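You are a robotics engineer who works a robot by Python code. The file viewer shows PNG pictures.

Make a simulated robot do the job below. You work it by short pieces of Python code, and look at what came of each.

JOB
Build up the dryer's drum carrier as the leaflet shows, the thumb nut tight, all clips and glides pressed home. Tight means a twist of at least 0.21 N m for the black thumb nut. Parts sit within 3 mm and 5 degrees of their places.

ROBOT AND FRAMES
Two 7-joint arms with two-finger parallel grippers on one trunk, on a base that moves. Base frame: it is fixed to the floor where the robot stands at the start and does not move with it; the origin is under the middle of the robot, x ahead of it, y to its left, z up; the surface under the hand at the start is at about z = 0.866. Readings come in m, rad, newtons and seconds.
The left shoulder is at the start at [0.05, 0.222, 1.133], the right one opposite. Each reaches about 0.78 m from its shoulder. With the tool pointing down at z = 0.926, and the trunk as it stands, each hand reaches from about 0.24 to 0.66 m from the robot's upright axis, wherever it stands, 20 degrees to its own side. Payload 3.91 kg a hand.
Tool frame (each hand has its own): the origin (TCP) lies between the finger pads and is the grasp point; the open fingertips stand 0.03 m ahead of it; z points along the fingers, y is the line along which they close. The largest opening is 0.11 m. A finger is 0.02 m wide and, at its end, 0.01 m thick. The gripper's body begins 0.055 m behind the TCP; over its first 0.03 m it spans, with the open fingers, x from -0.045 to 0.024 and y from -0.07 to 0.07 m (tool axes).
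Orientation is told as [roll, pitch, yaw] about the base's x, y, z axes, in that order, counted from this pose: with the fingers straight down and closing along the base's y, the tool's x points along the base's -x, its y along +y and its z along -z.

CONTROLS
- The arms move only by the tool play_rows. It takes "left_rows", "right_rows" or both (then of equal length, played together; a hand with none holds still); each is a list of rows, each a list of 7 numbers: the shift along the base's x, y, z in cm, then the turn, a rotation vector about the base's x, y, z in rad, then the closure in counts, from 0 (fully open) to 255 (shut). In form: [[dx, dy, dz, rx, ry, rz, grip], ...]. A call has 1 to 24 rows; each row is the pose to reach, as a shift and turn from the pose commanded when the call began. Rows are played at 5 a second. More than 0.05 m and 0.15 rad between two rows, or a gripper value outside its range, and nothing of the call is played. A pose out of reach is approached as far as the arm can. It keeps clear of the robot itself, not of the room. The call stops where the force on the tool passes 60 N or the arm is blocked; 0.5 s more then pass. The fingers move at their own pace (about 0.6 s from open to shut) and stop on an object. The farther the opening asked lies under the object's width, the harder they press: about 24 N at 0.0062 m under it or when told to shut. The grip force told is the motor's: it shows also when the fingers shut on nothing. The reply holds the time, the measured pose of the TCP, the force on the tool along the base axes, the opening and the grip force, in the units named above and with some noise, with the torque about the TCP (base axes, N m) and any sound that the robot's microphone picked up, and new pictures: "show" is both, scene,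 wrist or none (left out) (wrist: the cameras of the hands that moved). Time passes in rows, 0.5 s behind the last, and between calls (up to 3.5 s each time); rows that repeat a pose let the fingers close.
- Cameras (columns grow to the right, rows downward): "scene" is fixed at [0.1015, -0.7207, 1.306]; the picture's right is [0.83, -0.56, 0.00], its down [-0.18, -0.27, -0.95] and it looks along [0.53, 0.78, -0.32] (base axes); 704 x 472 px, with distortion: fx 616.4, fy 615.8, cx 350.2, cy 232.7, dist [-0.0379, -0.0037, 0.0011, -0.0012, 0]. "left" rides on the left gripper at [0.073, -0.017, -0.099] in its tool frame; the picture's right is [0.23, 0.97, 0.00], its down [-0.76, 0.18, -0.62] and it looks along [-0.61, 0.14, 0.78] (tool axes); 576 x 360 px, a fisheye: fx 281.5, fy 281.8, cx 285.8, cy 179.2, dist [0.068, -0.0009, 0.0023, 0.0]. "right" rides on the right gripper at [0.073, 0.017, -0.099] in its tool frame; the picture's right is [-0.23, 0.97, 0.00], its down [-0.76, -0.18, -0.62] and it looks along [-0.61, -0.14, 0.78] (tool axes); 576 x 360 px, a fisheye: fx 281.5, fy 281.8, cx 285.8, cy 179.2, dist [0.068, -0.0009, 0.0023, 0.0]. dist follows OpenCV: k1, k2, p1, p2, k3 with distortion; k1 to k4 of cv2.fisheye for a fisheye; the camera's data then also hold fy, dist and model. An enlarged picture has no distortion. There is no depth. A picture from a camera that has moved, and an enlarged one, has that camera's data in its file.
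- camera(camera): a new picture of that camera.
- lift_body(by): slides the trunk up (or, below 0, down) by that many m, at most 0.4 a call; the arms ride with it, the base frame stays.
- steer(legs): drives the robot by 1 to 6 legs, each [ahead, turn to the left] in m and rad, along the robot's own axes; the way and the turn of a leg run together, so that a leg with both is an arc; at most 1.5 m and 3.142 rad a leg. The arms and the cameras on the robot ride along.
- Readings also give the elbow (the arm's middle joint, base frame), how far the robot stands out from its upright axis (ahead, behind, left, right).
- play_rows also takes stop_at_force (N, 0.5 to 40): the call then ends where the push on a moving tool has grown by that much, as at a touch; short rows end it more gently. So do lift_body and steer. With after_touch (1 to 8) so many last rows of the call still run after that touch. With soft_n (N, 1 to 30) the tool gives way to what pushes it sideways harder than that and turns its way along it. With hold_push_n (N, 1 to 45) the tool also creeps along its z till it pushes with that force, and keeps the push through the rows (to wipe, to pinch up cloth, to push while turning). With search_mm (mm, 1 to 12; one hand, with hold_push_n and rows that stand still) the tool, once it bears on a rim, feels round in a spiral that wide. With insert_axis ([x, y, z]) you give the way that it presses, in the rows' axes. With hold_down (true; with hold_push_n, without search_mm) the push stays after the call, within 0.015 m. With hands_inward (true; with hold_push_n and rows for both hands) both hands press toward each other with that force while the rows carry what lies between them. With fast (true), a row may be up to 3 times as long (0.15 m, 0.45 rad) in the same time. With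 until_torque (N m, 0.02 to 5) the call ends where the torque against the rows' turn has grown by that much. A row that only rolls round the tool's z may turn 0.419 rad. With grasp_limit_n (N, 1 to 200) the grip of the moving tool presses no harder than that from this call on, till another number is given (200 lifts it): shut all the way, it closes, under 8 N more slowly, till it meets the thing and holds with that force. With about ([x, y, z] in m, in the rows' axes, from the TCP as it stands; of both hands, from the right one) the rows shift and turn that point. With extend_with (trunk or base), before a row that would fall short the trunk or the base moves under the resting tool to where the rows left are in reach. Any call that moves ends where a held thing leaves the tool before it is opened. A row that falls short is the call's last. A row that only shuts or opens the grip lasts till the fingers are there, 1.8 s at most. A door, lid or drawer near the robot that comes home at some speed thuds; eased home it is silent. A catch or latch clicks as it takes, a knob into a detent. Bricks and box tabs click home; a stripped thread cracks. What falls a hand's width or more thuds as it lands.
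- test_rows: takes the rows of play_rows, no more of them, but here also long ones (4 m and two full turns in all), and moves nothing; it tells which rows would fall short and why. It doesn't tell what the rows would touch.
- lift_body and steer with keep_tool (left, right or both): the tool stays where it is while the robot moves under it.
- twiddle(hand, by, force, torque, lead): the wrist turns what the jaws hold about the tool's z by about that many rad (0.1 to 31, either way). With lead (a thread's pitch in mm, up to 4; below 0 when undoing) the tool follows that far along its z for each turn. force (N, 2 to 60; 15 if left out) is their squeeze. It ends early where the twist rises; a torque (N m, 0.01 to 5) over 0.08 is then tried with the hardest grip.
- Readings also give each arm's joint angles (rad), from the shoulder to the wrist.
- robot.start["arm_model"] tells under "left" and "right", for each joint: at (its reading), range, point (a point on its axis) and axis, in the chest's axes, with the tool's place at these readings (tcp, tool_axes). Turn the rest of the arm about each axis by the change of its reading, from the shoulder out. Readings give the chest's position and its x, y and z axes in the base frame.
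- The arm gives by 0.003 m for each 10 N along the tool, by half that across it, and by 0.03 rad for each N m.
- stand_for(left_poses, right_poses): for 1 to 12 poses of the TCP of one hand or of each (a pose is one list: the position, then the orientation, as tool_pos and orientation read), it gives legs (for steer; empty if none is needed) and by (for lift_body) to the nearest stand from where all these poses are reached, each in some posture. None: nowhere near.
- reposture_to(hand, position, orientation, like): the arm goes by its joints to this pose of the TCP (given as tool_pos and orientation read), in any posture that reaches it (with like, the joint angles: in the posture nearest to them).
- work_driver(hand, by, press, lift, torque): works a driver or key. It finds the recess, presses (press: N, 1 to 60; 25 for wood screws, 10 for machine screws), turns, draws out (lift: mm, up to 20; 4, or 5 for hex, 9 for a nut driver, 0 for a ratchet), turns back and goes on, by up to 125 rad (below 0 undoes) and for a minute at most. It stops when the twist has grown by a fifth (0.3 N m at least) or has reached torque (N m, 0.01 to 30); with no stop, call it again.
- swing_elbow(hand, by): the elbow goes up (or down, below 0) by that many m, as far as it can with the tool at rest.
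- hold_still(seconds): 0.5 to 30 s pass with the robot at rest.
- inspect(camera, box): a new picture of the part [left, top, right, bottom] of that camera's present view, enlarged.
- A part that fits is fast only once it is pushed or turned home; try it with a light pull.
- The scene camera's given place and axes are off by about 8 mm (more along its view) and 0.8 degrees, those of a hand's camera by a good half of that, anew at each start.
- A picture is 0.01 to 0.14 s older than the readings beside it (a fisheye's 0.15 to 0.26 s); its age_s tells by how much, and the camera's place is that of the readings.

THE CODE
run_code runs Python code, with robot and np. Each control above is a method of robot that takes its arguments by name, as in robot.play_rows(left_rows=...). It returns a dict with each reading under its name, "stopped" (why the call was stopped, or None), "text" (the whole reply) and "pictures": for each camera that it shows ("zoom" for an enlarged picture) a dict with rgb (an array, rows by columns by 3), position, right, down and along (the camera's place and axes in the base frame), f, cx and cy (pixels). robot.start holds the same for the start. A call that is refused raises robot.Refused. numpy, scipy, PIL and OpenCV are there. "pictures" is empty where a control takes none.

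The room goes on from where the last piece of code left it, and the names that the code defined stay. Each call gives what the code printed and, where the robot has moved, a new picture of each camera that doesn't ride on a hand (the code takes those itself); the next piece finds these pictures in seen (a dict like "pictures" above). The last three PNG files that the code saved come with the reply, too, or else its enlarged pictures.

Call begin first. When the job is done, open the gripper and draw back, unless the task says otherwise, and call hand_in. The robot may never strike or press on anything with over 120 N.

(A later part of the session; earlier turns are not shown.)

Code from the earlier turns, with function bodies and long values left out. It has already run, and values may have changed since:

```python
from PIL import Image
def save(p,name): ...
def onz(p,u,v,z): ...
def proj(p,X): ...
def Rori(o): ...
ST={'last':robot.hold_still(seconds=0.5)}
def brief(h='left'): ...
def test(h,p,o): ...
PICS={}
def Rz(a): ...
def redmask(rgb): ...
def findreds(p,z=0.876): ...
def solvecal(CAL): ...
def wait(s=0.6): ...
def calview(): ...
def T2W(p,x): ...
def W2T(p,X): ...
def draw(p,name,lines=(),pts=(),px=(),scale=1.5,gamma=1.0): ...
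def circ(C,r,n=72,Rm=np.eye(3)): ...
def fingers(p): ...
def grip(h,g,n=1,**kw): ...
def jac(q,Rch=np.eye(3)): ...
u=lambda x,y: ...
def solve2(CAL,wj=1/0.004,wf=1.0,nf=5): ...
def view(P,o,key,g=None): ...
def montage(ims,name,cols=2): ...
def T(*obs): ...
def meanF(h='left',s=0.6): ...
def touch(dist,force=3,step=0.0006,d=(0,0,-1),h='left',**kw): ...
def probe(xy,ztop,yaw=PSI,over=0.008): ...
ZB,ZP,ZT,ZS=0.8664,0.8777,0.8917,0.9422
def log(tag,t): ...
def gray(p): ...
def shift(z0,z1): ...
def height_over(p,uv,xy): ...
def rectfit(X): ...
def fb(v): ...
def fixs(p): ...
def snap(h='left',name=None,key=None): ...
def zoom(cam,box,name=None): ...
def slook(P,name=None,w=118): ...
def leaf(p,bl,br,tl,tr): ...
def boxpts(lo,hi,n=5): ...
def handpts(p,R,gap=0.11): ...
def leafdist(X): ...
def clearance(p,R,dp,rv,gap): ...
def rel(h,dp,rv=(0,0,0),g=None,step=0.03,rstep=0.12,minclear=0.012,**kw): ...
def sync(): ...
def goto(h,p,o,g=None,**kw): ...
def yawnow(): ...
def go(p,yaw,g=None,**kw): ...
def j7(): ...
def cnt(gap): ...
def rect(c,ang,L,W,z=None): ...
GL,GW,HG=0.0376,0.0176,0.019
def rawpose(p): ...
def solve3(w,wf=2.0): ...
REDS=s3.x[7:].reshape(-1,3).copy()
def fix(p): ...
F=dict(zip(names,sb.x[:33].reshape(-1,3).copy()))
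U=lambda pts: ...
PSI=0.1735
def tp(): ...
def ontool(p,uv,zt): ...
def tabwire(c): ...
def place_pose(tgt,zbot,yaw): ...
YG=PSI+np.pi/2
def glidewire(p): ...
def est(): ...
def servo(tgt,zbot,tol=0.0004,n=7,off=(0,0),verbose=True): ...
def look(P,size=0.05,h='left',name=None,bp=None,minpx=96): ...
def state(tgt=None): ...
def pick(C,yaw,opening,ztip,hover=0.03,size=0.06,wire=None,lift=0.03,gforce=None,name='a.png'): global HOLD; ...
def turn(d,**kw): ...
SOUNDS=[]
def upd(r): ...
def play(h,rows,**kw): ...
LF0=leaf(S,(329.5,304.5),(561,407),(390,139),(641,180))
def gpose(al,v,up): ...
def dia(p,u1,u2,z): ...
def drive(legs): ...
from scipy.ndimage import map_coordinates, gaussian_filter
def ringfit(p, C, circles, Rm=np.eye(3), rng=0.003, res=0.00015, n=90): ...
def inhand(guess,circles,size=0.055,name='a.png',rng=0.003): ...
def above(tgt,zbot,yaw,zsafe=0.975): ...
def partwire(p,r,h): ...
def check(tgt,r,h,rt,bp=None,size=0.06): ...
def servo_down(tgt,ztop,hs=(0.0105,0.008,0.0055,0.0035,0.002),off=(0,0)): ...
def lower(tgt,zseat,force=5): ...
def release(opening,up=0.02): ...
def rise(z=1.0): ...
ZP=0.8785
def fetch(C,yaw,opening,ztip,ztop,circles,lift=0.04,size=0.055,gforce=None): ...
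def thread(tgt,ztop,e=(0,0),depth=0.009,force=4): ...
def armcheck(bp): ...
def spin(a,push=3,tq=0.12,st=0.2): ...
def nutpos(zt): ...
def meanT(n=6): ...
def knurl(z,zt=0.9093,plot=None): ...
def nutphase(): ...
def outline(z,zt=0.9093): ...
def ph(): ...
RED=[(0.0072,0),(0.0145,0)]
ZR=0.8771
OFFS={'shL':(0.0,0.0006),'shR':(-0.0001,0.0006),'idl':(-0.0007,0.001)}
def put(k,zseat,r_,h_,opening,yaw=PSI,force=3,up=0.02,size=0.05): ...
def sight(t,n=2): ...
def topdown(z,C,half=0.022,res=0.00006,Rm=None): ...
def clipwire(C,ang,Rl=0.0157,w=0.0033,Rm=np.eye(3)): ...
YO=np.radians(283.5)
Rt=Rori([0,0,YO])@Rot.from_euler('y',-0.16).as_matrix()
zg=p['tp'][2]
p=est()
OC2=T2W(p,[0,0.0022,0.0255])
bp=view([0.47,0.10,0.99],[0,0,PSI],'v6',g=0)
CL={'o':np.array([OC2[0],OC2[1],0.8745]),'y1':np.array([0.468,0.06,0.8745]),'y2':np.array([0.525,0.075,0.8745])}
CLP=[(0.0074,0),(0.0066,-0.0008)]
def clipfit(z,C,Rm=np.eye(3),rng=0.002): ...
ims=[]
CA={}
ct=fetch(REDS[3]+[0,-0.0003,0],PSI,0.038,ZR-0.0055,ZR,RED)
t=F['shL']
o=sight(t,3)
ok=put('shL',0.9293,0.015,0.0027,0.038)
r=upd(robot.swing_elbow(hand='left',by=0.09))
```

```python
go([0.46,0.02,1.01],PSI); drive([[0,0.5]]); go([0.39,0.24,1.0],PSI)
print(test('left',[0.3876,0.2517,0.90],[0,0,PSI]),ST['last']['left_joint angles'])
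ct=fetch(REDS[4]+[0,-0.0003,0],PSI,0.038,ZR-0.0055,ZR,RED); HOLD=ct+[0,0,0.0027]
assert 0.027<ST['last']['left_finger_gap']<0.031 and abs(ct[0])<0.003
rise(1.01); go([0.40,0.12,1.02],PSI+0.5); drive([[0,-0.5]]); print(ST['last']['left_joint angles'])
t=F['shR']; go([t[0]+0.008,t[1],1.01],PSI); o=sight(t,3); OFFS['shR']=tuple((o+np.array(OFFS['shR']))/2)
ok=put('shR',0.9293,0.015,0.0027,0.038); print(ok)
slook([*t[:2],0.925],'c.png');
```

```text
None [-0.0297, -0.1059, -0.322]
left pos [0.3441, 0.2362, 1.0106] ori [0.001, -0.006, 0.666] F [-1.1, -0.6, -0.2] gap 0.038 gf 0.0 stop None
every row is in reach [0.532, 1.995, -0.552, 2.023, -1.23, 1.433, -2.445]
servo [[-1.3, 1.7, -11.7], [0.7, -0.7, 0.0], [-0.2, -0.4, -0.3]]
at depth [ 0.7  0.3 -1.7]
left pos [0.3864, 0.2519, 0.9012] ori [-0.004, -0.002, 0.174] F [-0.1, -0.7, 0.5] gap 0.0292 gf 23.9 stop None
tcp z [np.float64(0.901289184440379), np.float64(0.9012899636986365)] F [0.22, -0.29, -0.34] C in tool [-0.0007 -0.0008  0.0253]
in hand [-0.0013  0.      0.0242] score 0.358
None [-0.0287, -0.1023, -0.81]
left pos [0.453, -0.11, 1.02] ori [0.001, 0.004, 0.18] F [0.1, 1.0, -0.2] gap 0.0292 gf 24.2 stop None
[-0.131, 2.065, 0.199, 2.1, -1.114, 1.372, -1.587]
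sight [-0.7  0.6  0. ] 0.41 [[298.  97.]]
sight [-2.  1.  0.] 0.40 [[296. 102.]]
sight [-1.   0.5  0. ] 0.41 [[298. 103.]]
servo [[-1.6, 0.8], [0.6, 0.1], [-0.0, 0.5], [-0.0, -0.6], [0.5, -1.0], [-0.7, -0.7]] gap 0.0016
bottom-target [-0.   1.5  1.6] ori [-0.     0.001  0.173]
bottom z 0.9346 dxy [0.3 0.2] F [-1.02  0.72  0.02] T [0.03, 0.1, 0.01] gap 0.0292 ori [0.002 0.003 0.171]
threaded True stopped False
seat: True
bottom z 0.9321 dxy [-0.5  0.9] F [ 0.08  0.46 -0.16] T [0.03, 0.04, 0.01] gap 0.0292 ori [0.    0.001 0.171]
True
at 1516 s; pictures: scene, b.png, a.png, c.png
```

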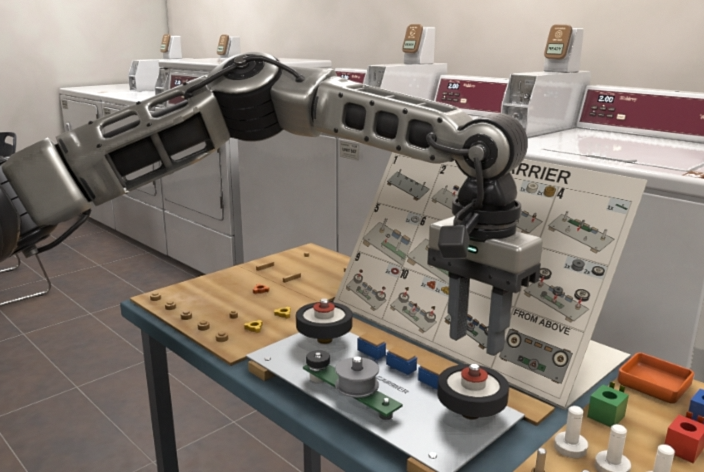

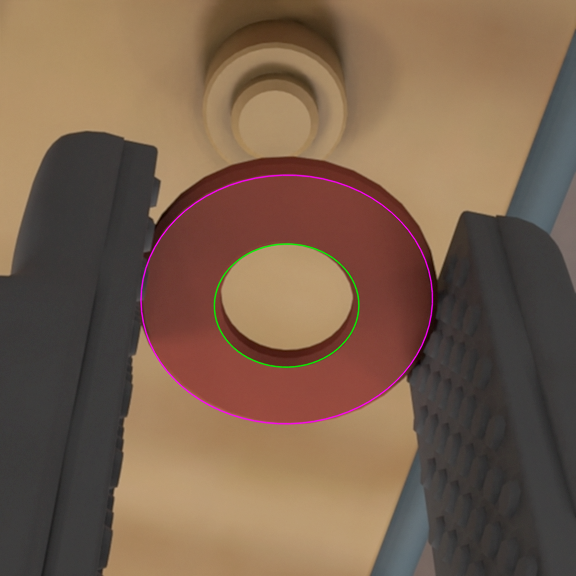

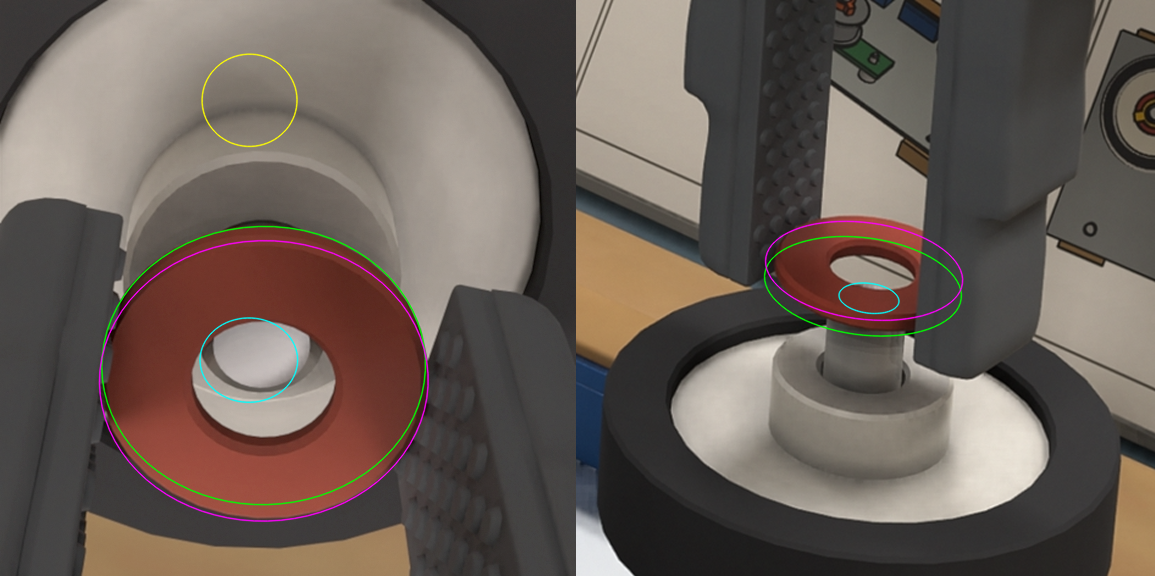

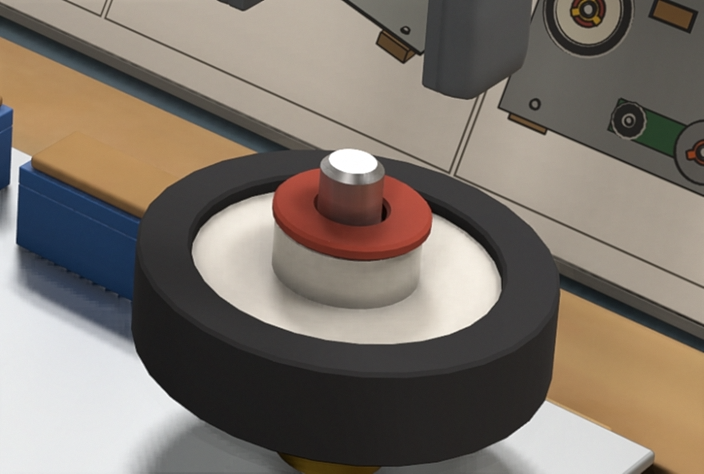

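```python
def getclip(C,ang):
    global HOLD
    yaws=[ang+k*2*np.pi/3-np.pi/2 for k in range(3)]; yaw=min(yaws,key=lambda y:abs((y-1.0+np.pi)%(2*np.pi)-np.pi)); yaw=(yaw+np.pi)%(2*np.pi)-np.pi
    rise(1.01); go([C[0],C[1],1.01],yaw,g=cnt(0.034)); go([C[0],C[1],0.945],yaw); bp=est()
    z=look(C,0.045,bp=bp); C,a=clipfit(z,C,rng=0.003); i1=draw(z,None,[clipwire(C,a,0.0152),circ(C,0.0074)],scale=1.0); da=(a-ang+np.pi/3)%(2*np.pi/3)-np.pi/3; print('clip',C,np.degrees(a),'da',np.degrees(da))
    assert abs(da)<0.15; yaw+=da
    R=Rori([0,0,yaw]); G=C+0.00235*R[:,1]
    ZG,ct=pick(G,yaw,0.034,ZB+0.002,lift=0.04)
    bp=est(); g=np.array([ct[0]+0.0005,-0.00235,ZG-0.8745]); z=look(T2W(bp,g),0.05,bp=bp); C_,a=clipfit(z,T2W(z,g),z['tR']); ct=W2T(z,C_); print('in hand',ct,'lobe in tool',np.degrees(a))
    i2=draw(z,None,[clipwire(C_,a,0.0152,Rm=z['tR']),circ(C_,0.0074,Rm=z['tR'])],scale=1.0); montage([i1,i2],'b.png')
    HOLD=ct+[0,0,0.008]; return a
def hoverclip(k,a):
    t=F[k]; yaw=PSI+np.radians(30)+(a-np.radians(90))   # tool angles run opposite to world yaw
    rise(1.01); go([t[0]+0.006,t[1]+0.006,1.01],yaw); o=sight(t,3); o=(2*o+np.array(OFFS[k]))/3
    above(t,t[2]+0.014,yaw,zsafe=0.97)
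    bp,e=servo_down(t,t[2],off=o,hs=(0.0105,0.008,0.006,0.004,0.0025))
    z,zs=check(t,0.0104,0.008,0.006,bp,size=0.05); 
    lobe=z['tR']@np.array([np.cos(a),np.sin(a),0]); print('lobe world deg mod 120',np.degrees(np.arctan2(lobe[1],lobe[0]))%120,'want',np.degrees(PSI)); return z,e
rise(1.01); go([0.50,-0.05,1.01],PSI)
a=getclip(np.array([0.5484,0.1813,0.8745]),np.radians(73.5))
rise(1.01); go([0.50,0.05,1.01],0.7)
z,e=hoverclip('idl',a)
```

```text
clip [0.5495 0.1802 0.8745] 75.0 da 1.5000000000000084
servo [[0.4, -0.5, -12.5], [1.0, -0.3, 0.5], [-0.3, 0.3, 0.8]]
at depth [-1.2  1.  -2. ]
left pos [0.5474, 0.1796, 0.8986] ori [0.0, -0.003, 1.834] F [0.0, 0.9, 0.2] gap 0.0248 gf 23.6 stop None
tcp z [np.float64(0.8984740800846952), np.float64(0.8984240797633689)] F [0.19, -0.08, -0.27] C in tool [-0.0001  0.0002  0.0239]
in hand [ 0.0012 -0.0028  0.0239] lobe in tool 89.0
sight [-0.4  1.   0. ] 0.36 [[292.  95.]]
sight [-1.  1.  0.] 0.36 [[291.  95.]]
sight [-0.1  1.3  0. ] 0.36 [[292.  95.]]
servo [[-0.6, 0.2], [0.4, 0.2], [-1.2, 0.3], [0.6, -0.7], [-0.1, -0.1], [-0.9, -0.4]] gap 0.0028
bottom-target [0.4 1.4 2.8] ori [-0.     0.001  0.677]
lobe world deg mod 120 9.776532269054172 want 9.940817745519782
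at 1552 s; pictures: scene, b.png, c.png, a.png
```

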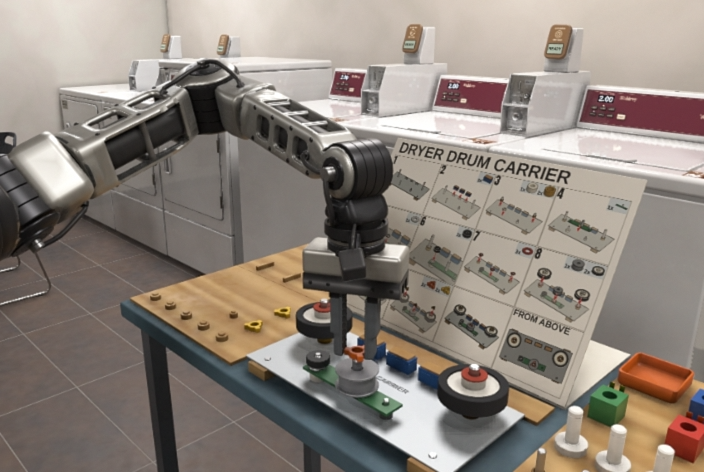

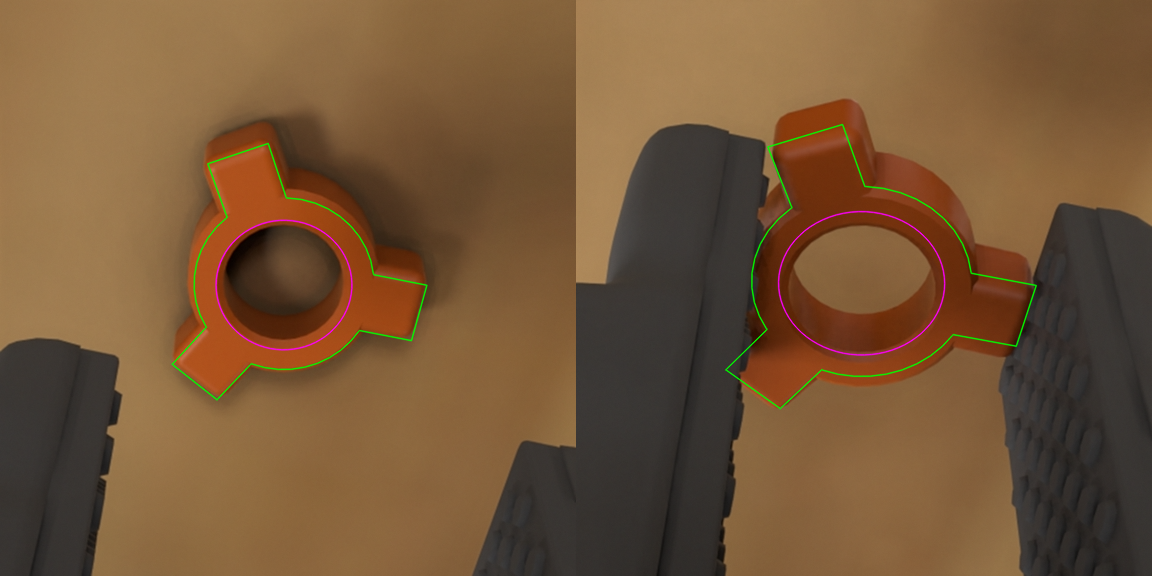

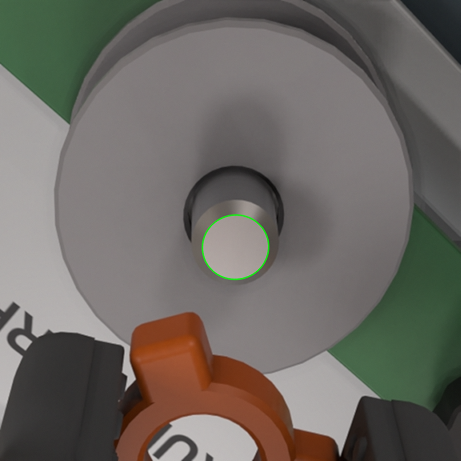

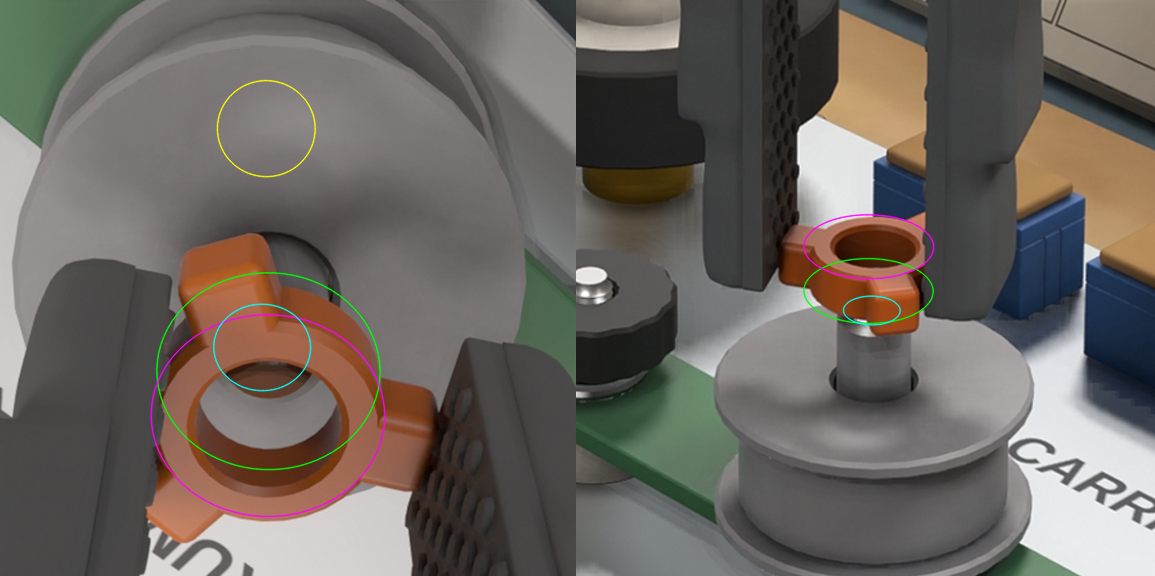

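```python
t=F['idl']; rel('left',[-0.0007,-0.0003,0])
r=touch(0.012,4,step=0.0005); print(r['stopped']); bp=state(t)
z,zs=check(t,0.0104,0.008,0.006,bp,size=0.05)
```

```text
None
bottom z 0.9248 dxy [-1.  -0.7] F [ 0.1  -0.65 -0.26] T [0.0, 0.0, -0.01] gap 0.0248 ori [-0.     0.001  0.677]
bottom-target [-1.  -0.7 -9.2] ori [-0.     0.001  0.677]
at 1558 s; pictures: scene, a.png
```

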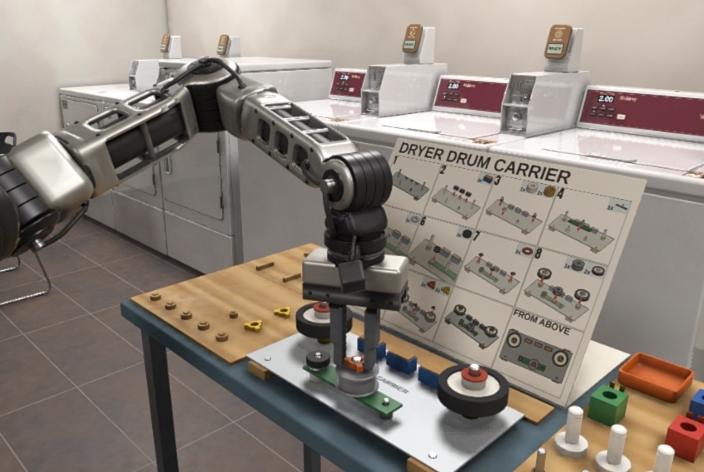

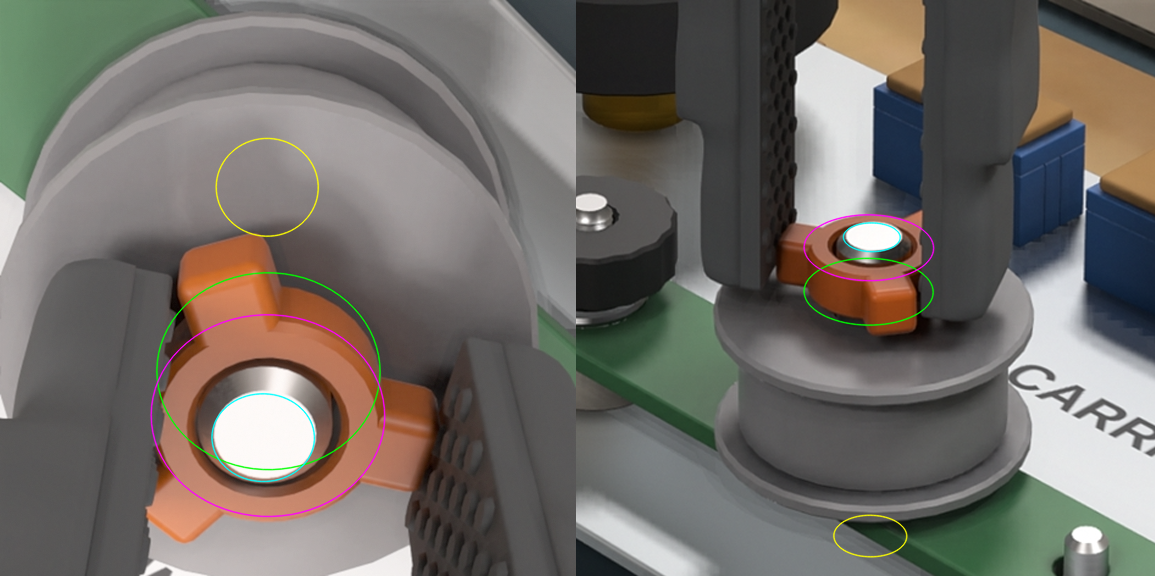

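```python
r=touch(0.012,15,step=0.0005); print(r['stopped']); bp=state(t)
z,zs=check(t,0.0104,0.008,0.006,bp,size=0.05)
```

```text
>> t=1563.0 heard: snap | z [0.4808, -0.1987, 0.9533] gap 0.0248
stopped in row 22 (left hand): the force on the tool changed by as much as was asked; the commanded pose now lies on the row's line, as far along as the tool got
bottom z 0.9219 dxy [-2.1 -0.2] F [-0.27 -0.14  2.67] T [-0.04, -0.05, -0.05] gap 0.0248 ori [-0.002 -0.001  0.678]
bottom-target [ -2.1  -0.2 -12.1] ori [-0.002 -0.001  0.678]
at 1564 s; pictures: scene, a.png
```

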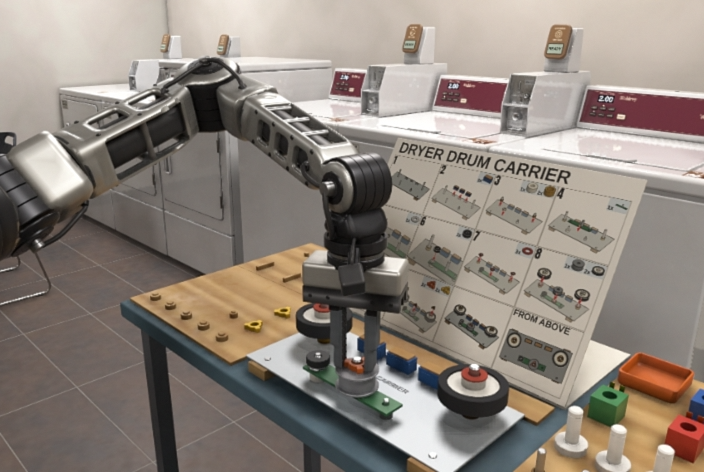

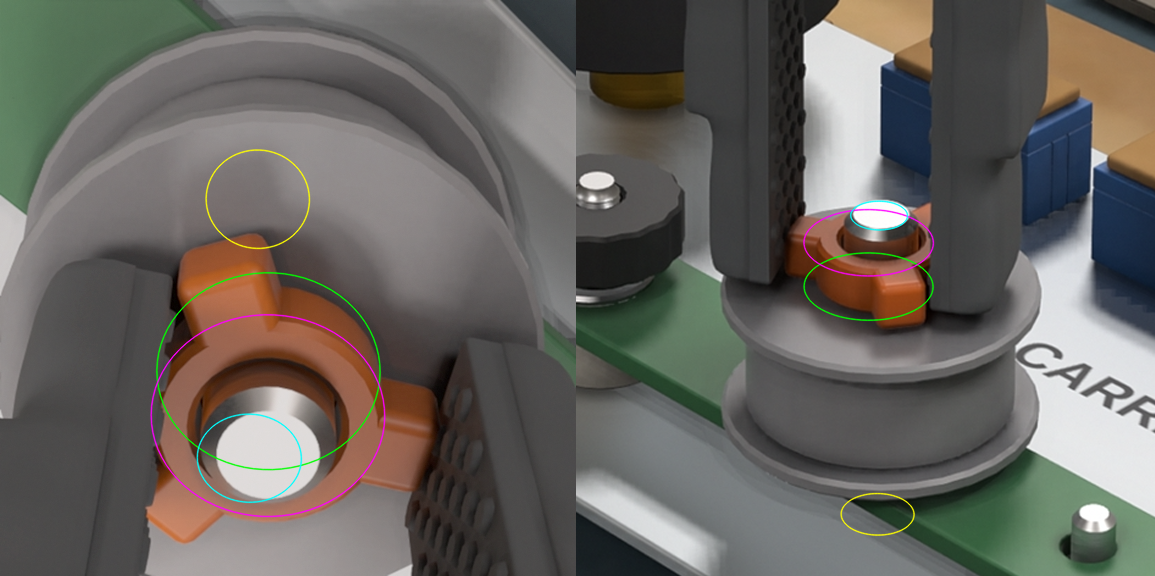

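```python
release(0.034,up=0.025); rise(1.01); slook([*t[:2],0.92],'d.png',w=90)
go([0.48,0.0,1.01],0.8)
a=getclip(CL['y1'],CA['y1'])
z,e=hoverclip('shL',a); Image.open('d.png').save('c.png')
```

```text
clip [0.4761 0.0575 0.8745] 24.5 da -1.4999999999999958
servo [[-1.0, -0.1, -11.3], [-0.4, 0.0, -0.4]]
at depth [ 0.6 -0.4 -1.4]
left pos [0.4738, 0.0589, 0.8986] ori [0.001, 0.003, 0.949] F [-0.2, -0.3, 0.3] gap 0.025 gf 24.7 stop None
tcp z [np.float64(0.8985408186067989), np.float64(0.8985385750635659)] F [0.38, 0.01, 0.22] C in tool [-0.0001 -0.0003  0.024 ]
in hand [-0.0001 -0.0026  0.024 ] lobe in tool 90.0
sight [-0.8  0.8  0. ] 0.48 [[291.  98.]]
sight [-0.8  0.9  0. ] 0.48 [[291.  99.]]
sight [-0.7  0.4  0. ] 0.48 [[292. 102.]]
servo [[-0.7, -0.1], [0.3, 1.4], [-0.4, -0.2], [-1.3, 0.1], [1.4, 0.6], [-0.2, 0.8]] gap 0.0015
bottom-target [-0.3 -0.1  1.5] ori [ 0.004 -0.003  0.696]
lobe world deg mod 120 9.897497859621268 want 9.940817745519782
at 1597 s; pictures: scene, b.png, a.png, c.png
```

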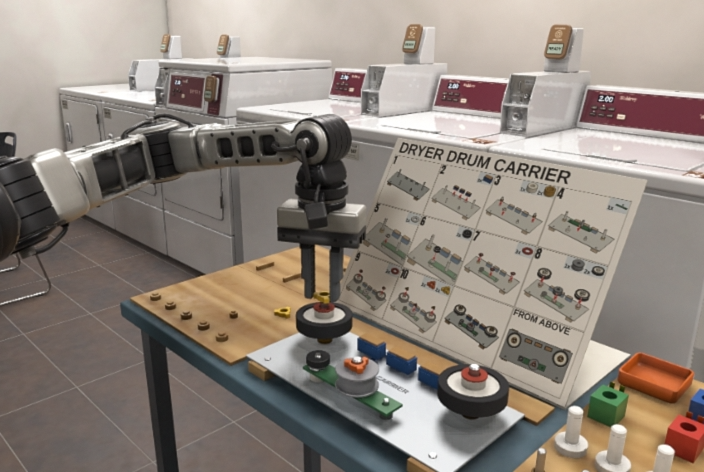

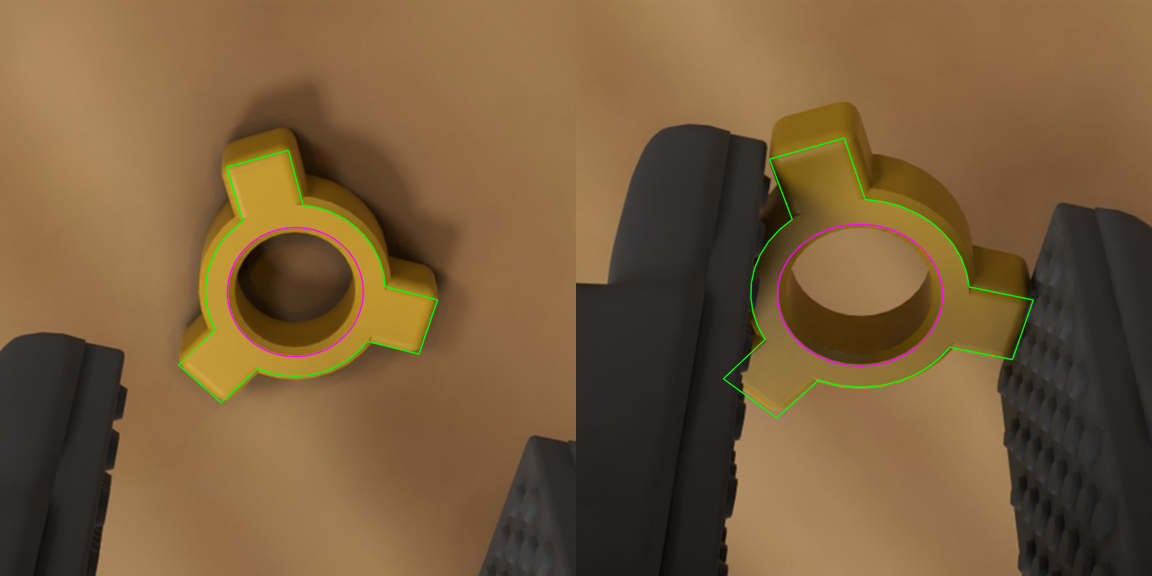

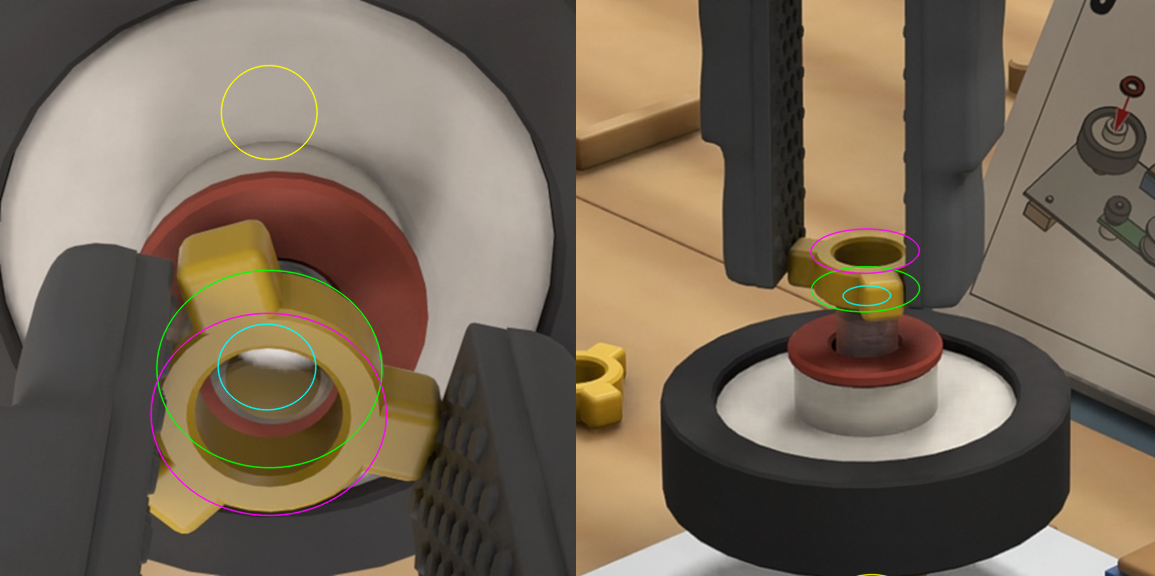

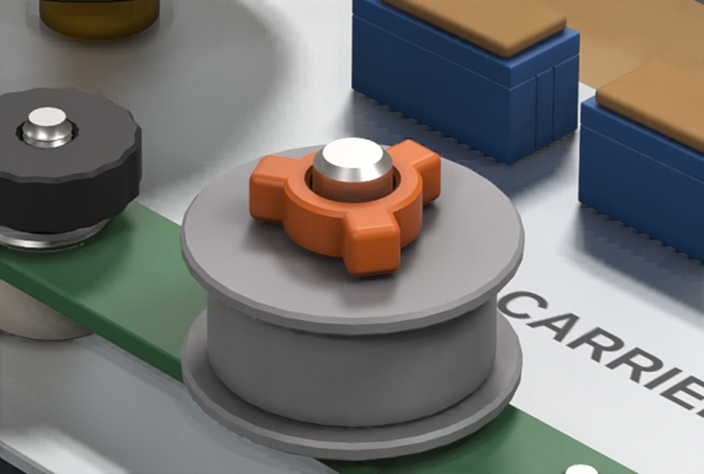

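```python
def pressclip(t,zseat):
    r=touch(0.008,4,step=0.0005); print(r['stopped']); bp=state(t)
    if T2W(bp,HOLD)[2]>t[2]-0.003: return False
    n0=len(SOUNDS); r=touch(0.012,15,step=0.0005); print(r['stopped']); bp=state(t); return len(SOUNDS)>n0
t=F['shL']; ok=pressclip(t,0.9325); print(ok)
if ok:
    release(0.034,up=0.02); rise(1.01); slook([*t[:2],0.93],'d.png',w=90)
    a=getclip(CL['y2'],CA['y2'])
    rise(1.01); go([0.52,-0.05,1.015],0.7)
    z,e=hoverclip('shR',a); Image.open('d.png').save('c.png')
else: check(t,0.0104,0.008,0.006)
```

```text
None
bottom z 0.9357 dxy [-0.3  0.4] F [0.42 0.07 0.05] T [0.01, -0.01, 0.0] gap 0.0251 ori [ 0.005 -0.003  0.698]
>> t=1605.7 heard: snap | z [0.5291, -0.0517, 0.9648] gap 0.0251
stopped in row 20 (left hand): the force on the tool changed by as much as was asked; the commanded pose now lies on the row's line, as far along as the tool got
bottom z 0.9332 dxy [-0.5  0.7] F [2.35 0.5  0.2 ] T [0.03, -0.13, 0.02] gap 0.0251 ori [-0.001 -0.006  0.699]
True
clip [0.5373 0.0739 0.8745] 27.5 da -0.5000000000000071
servo [[-0.1, 0.0, -12.4], [0.5, 0.0, -0.4]]
at depth [ 1.  -0.6 -0.5]
left pos [0.5354, 0.0753, 0.8999] ori [-0.001, 0.002, 1.007] F [0.2, -1.3, 0.5] gap 0.0249 gf 23.7 stop None
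tcp z [np.float64(0.8990081457419472), np.float64(0.8990072815227769)] F [-0.03, -0.38, -0.22] C in tool [-0.0011 -0.0007  0.0245]
in hand [-0.0003 -0.0027  0.0245] lobe in tool 91.0
sight [-1.   0.5  0. ] 0.46 [[289.  97.]]
sight [0.1 0.5 0. ] 0.47 [[292.  96.]]
sight [-0.1  1.1  0. ] 0.47 [[293.  99.]]
servo [[-0.6, 0.1], [0.4, 0.8], [-0.1, 1.1], [0.2, -0.3], [-0.4, 0.3], [-0.3, 0.0]] gap 0.0033
bottom-target [-0.1  0.7  3.3] ori [-0.002  0.004  0.718]
lobe world deg mod 120 10.119513694042467 want 9.940817745519782
at 1639 s; pictures: scene, b.png, a.png, c.png
```

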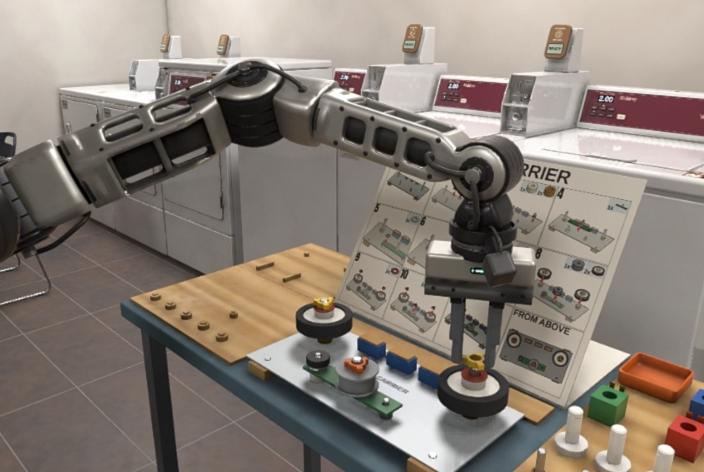

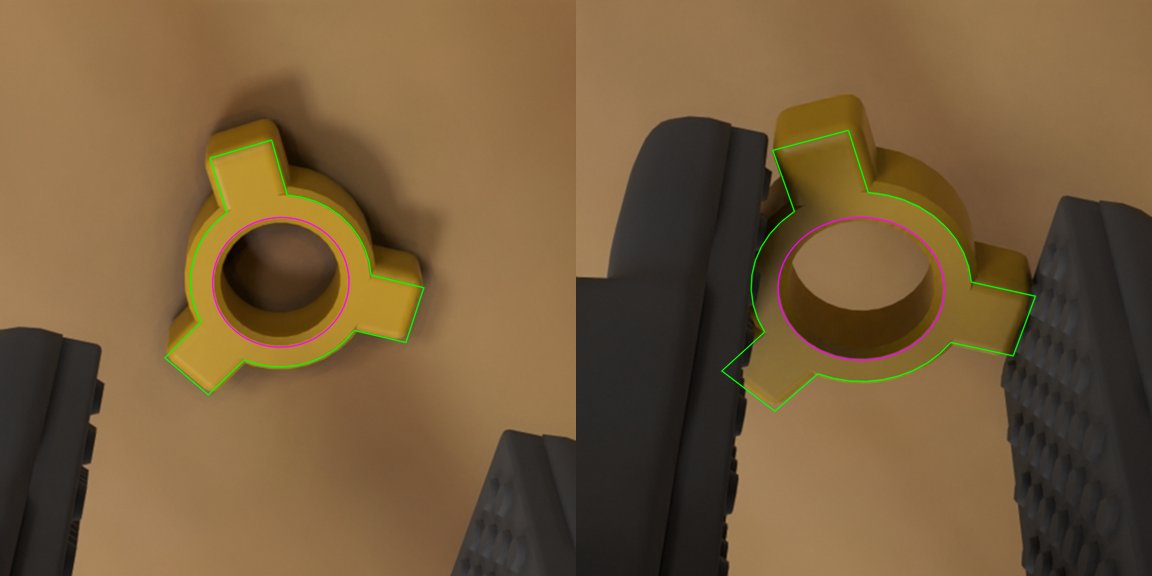

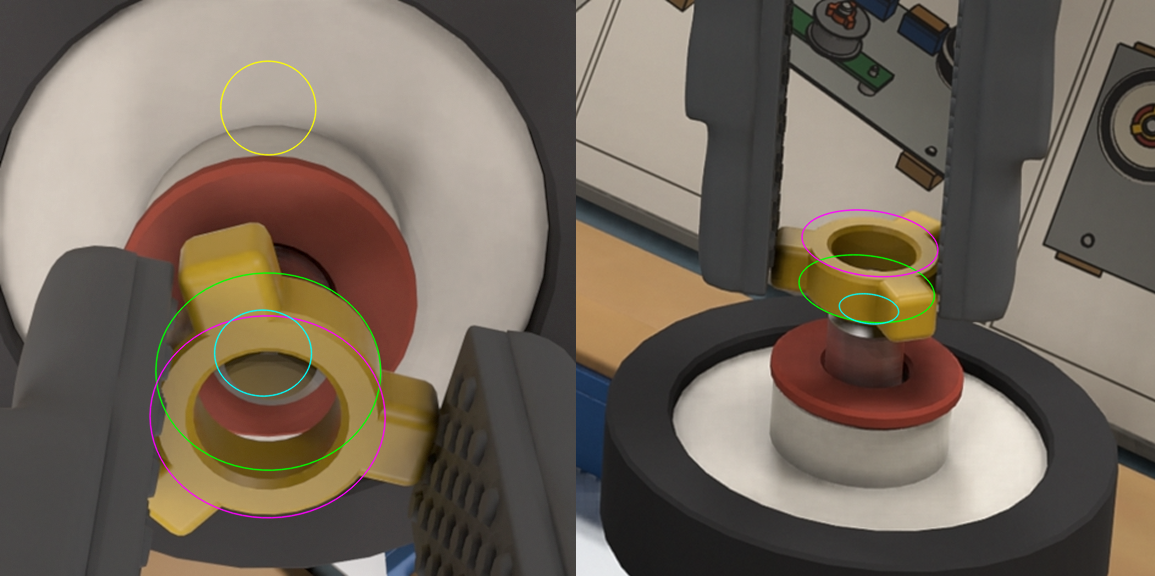

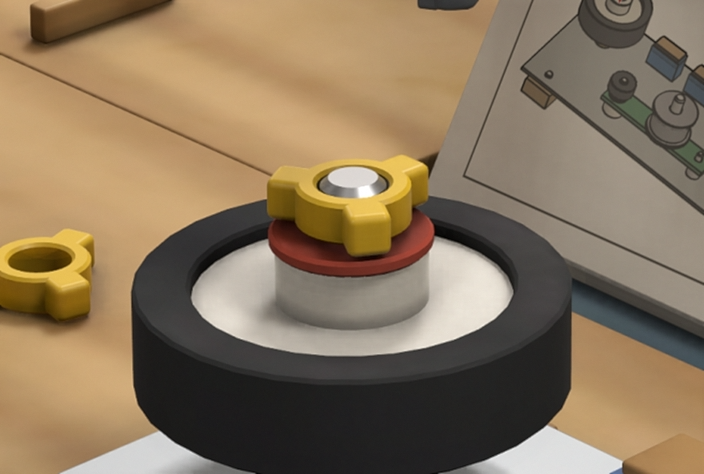

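```python
t=F['shR']; ok=pressclip(t,0.9325); print(ok)
if ok:
    release(0.034,up=0.02); rise(1.01); wait()
else: check(t,0.0104,0.008,0.006)
ims=[]
for k,zc in [('shL',0.9405),('idl',0.9295),('shR',0.9405)]:
    zs=slook([*F[k][:2],zc-0.008],w=80); PICS['fin'+k]=zs; ims.append(draw(zs,None,[clipwire([*F[k][:2],zc],PSI,0.0152)],scale=1.0))
zs=slook([*F['stud'][:2],0.897],w=80); ims.append(draw(zs,None,scale=1.0,gamma=0.7))
montage(ims,'a.png'); print(SOUNDS)
```

```text
None
bottom z 0.9375 dxy [-1.1  0.7] F [0.25 0.06 0.06] T [0.0, 0.02, 0.03] gap 0.0248 ori [-0.002  0.003  0.718]
>> t=1648.5 heard: snap | z [0.5714, -0.2973, 0.9656] gap 0.0248
None
bottom z 0.9332 dxy [-1.7  1.3] F [-1.37  1.19 13.52] T [0.02, 0.08, -0.06] gap 0.0248 ori [-0.007  0.005  0.718]
True
[(356.4, 'heard: snap'), (376.7, 'heard: snap'), (1563.0, 'heard: snap'), (1605.7, 'heard: snap'), (1648.5, 'heard: snap')]
at 1654 s; pictures: scene, a.png
```

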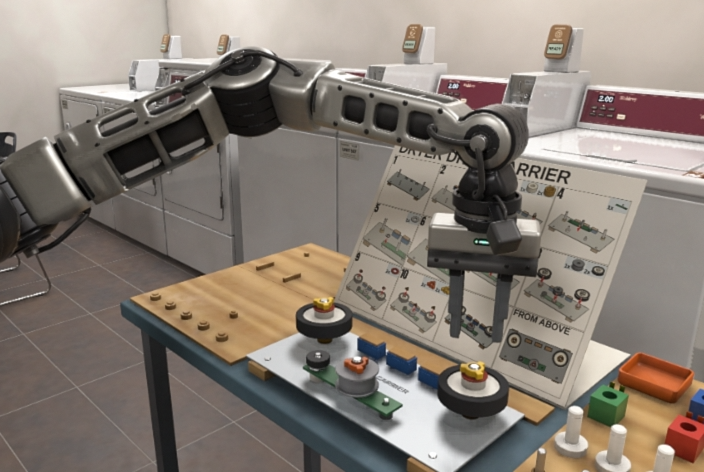

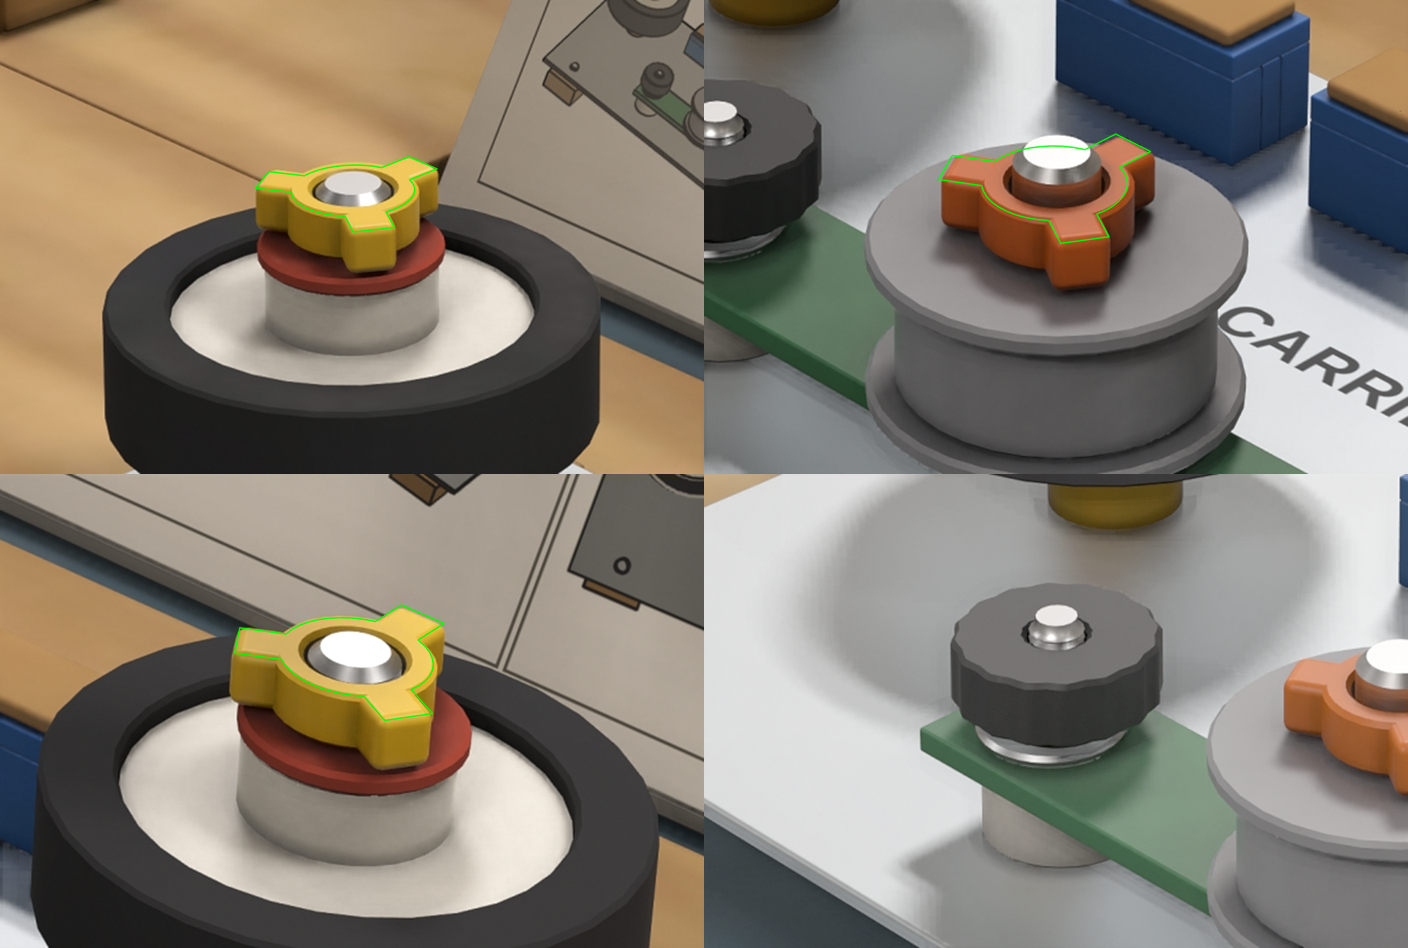

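```python
go([0.52,-0.22,1.02],0.3); go([0.462,-0.131,1.0],-0.009,g=0); go([0.462,-0.131,0.98],-0.009); bp=est()
z=look([*F['stud'][:2],0.9093],0.04,bp=bp); a_,rad=outline(z); print('nut phase now',round(-np.angle((rad*np.hanning(250)*np.exp(-16j*a_)).mean())/16,3),'(was -0.072)')
go([0.47,-0.18,1.09],PSI); bp=est()
z=look([0.53,-0.18,0.90],0.36,bp=bp); Image.fromarray(np.rot90(z['rgb'],2).copy()).resize((900,900),Image.LANCZOS).save('a.png')
zs=zoom('scene',[270,275,530,449]); draw(zs,'b.png',[rect(F[k],YG,GL,GW,ZP+HG) for k in ('tab1','tab2','tab3')])
Sn=snap('scene'); draw(Sn,'c.png',[np.vstack([LF0,LF0[:1]])],scale=1.3); print(SOUNDS[-3:])
```

```text
nut phase now -0.066 (was -0.072)
[(1563.0, 'heard: snap'), (1605.7, 'heard: snap'), (1648.5, 'heard: snap')]
at 1660 s; pictures: scene, a.png, b.png, c.png
```

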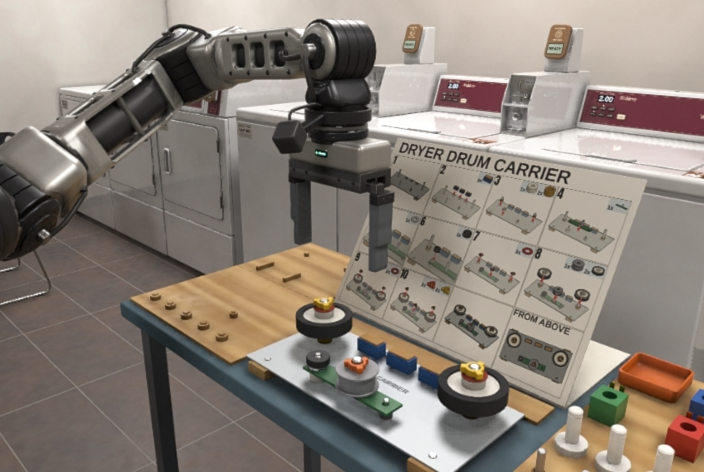

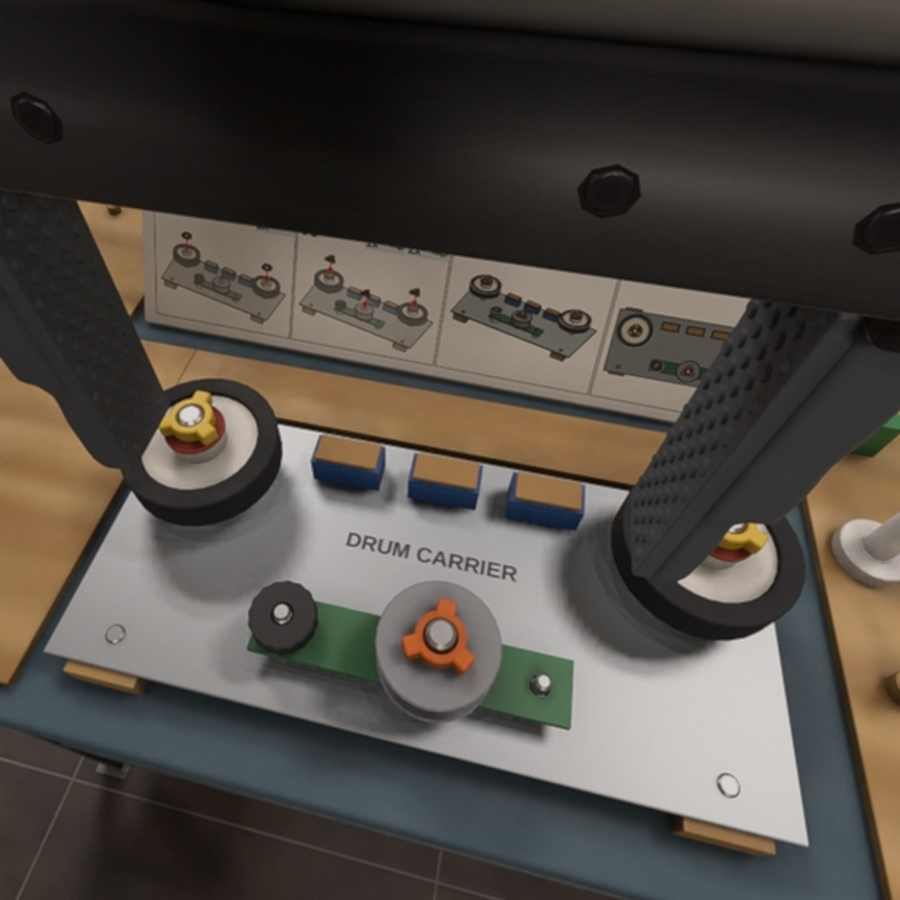

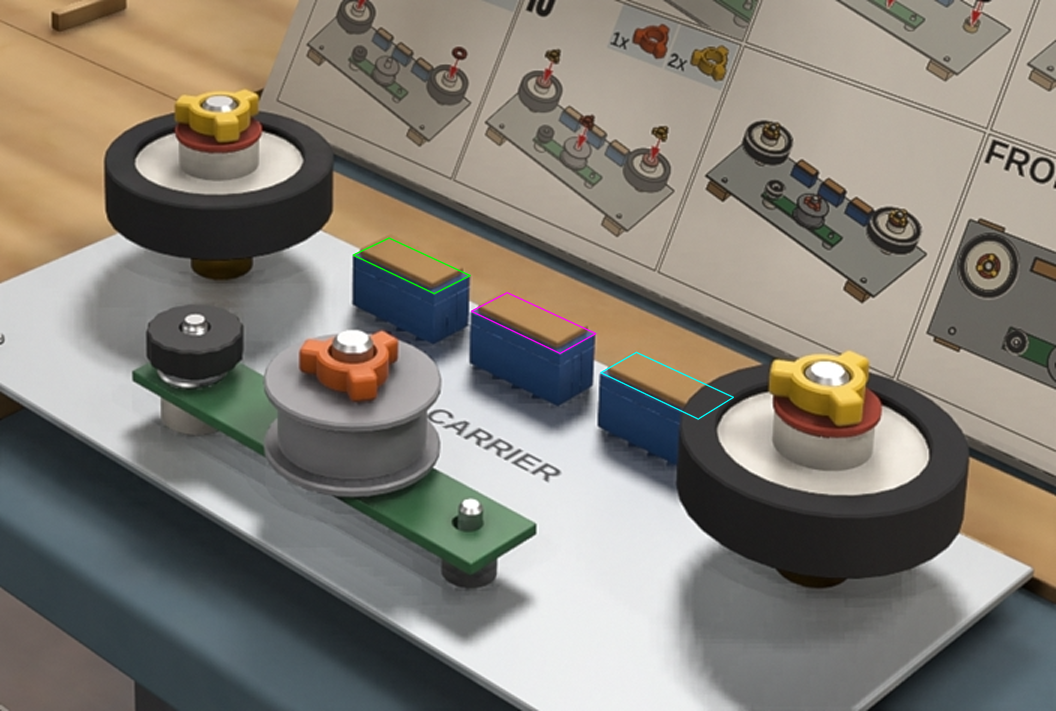

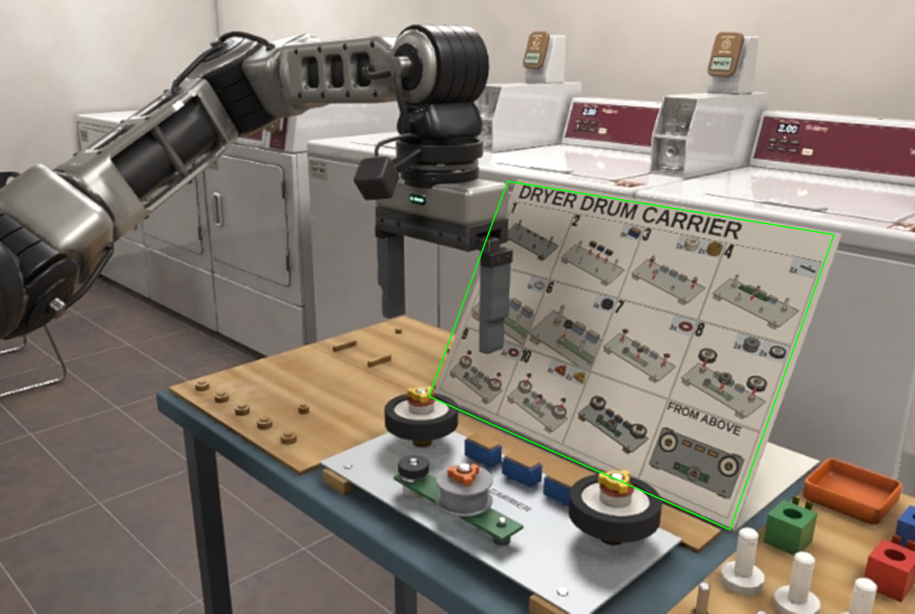

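```python
go([0.33,-0.18,1.10],PSI,g=0); grip('right',0); wait(2); brief(); brief('right'); print(SOUNDS[-2:])
```

```text
left pos [0.3295, -0.1788, 1.1003] ori [-0.001, -0.001, 0.171] F [0.4, 0.7, 0.3] gap 0.1096 gf 0.0 stop None
right pos [-0.141, -0.4551, 0.579] ori [-0.001, -0.304, -0.807] F [0.1, -0.5, 0.6] gap 0.11 gf 0.1 stop None
[(1605.7, 'heard: snap'), (1648.5, 'heard: snap')]
at 1666 s; pictures: scene
```

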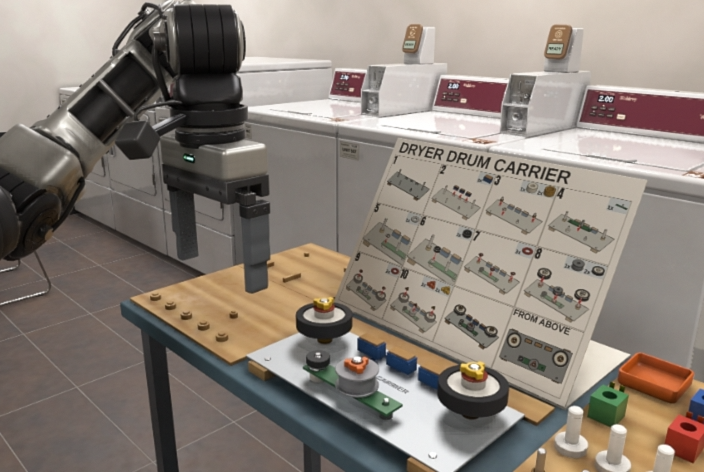

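Request:
hand_in()

```text
Handed in.
```

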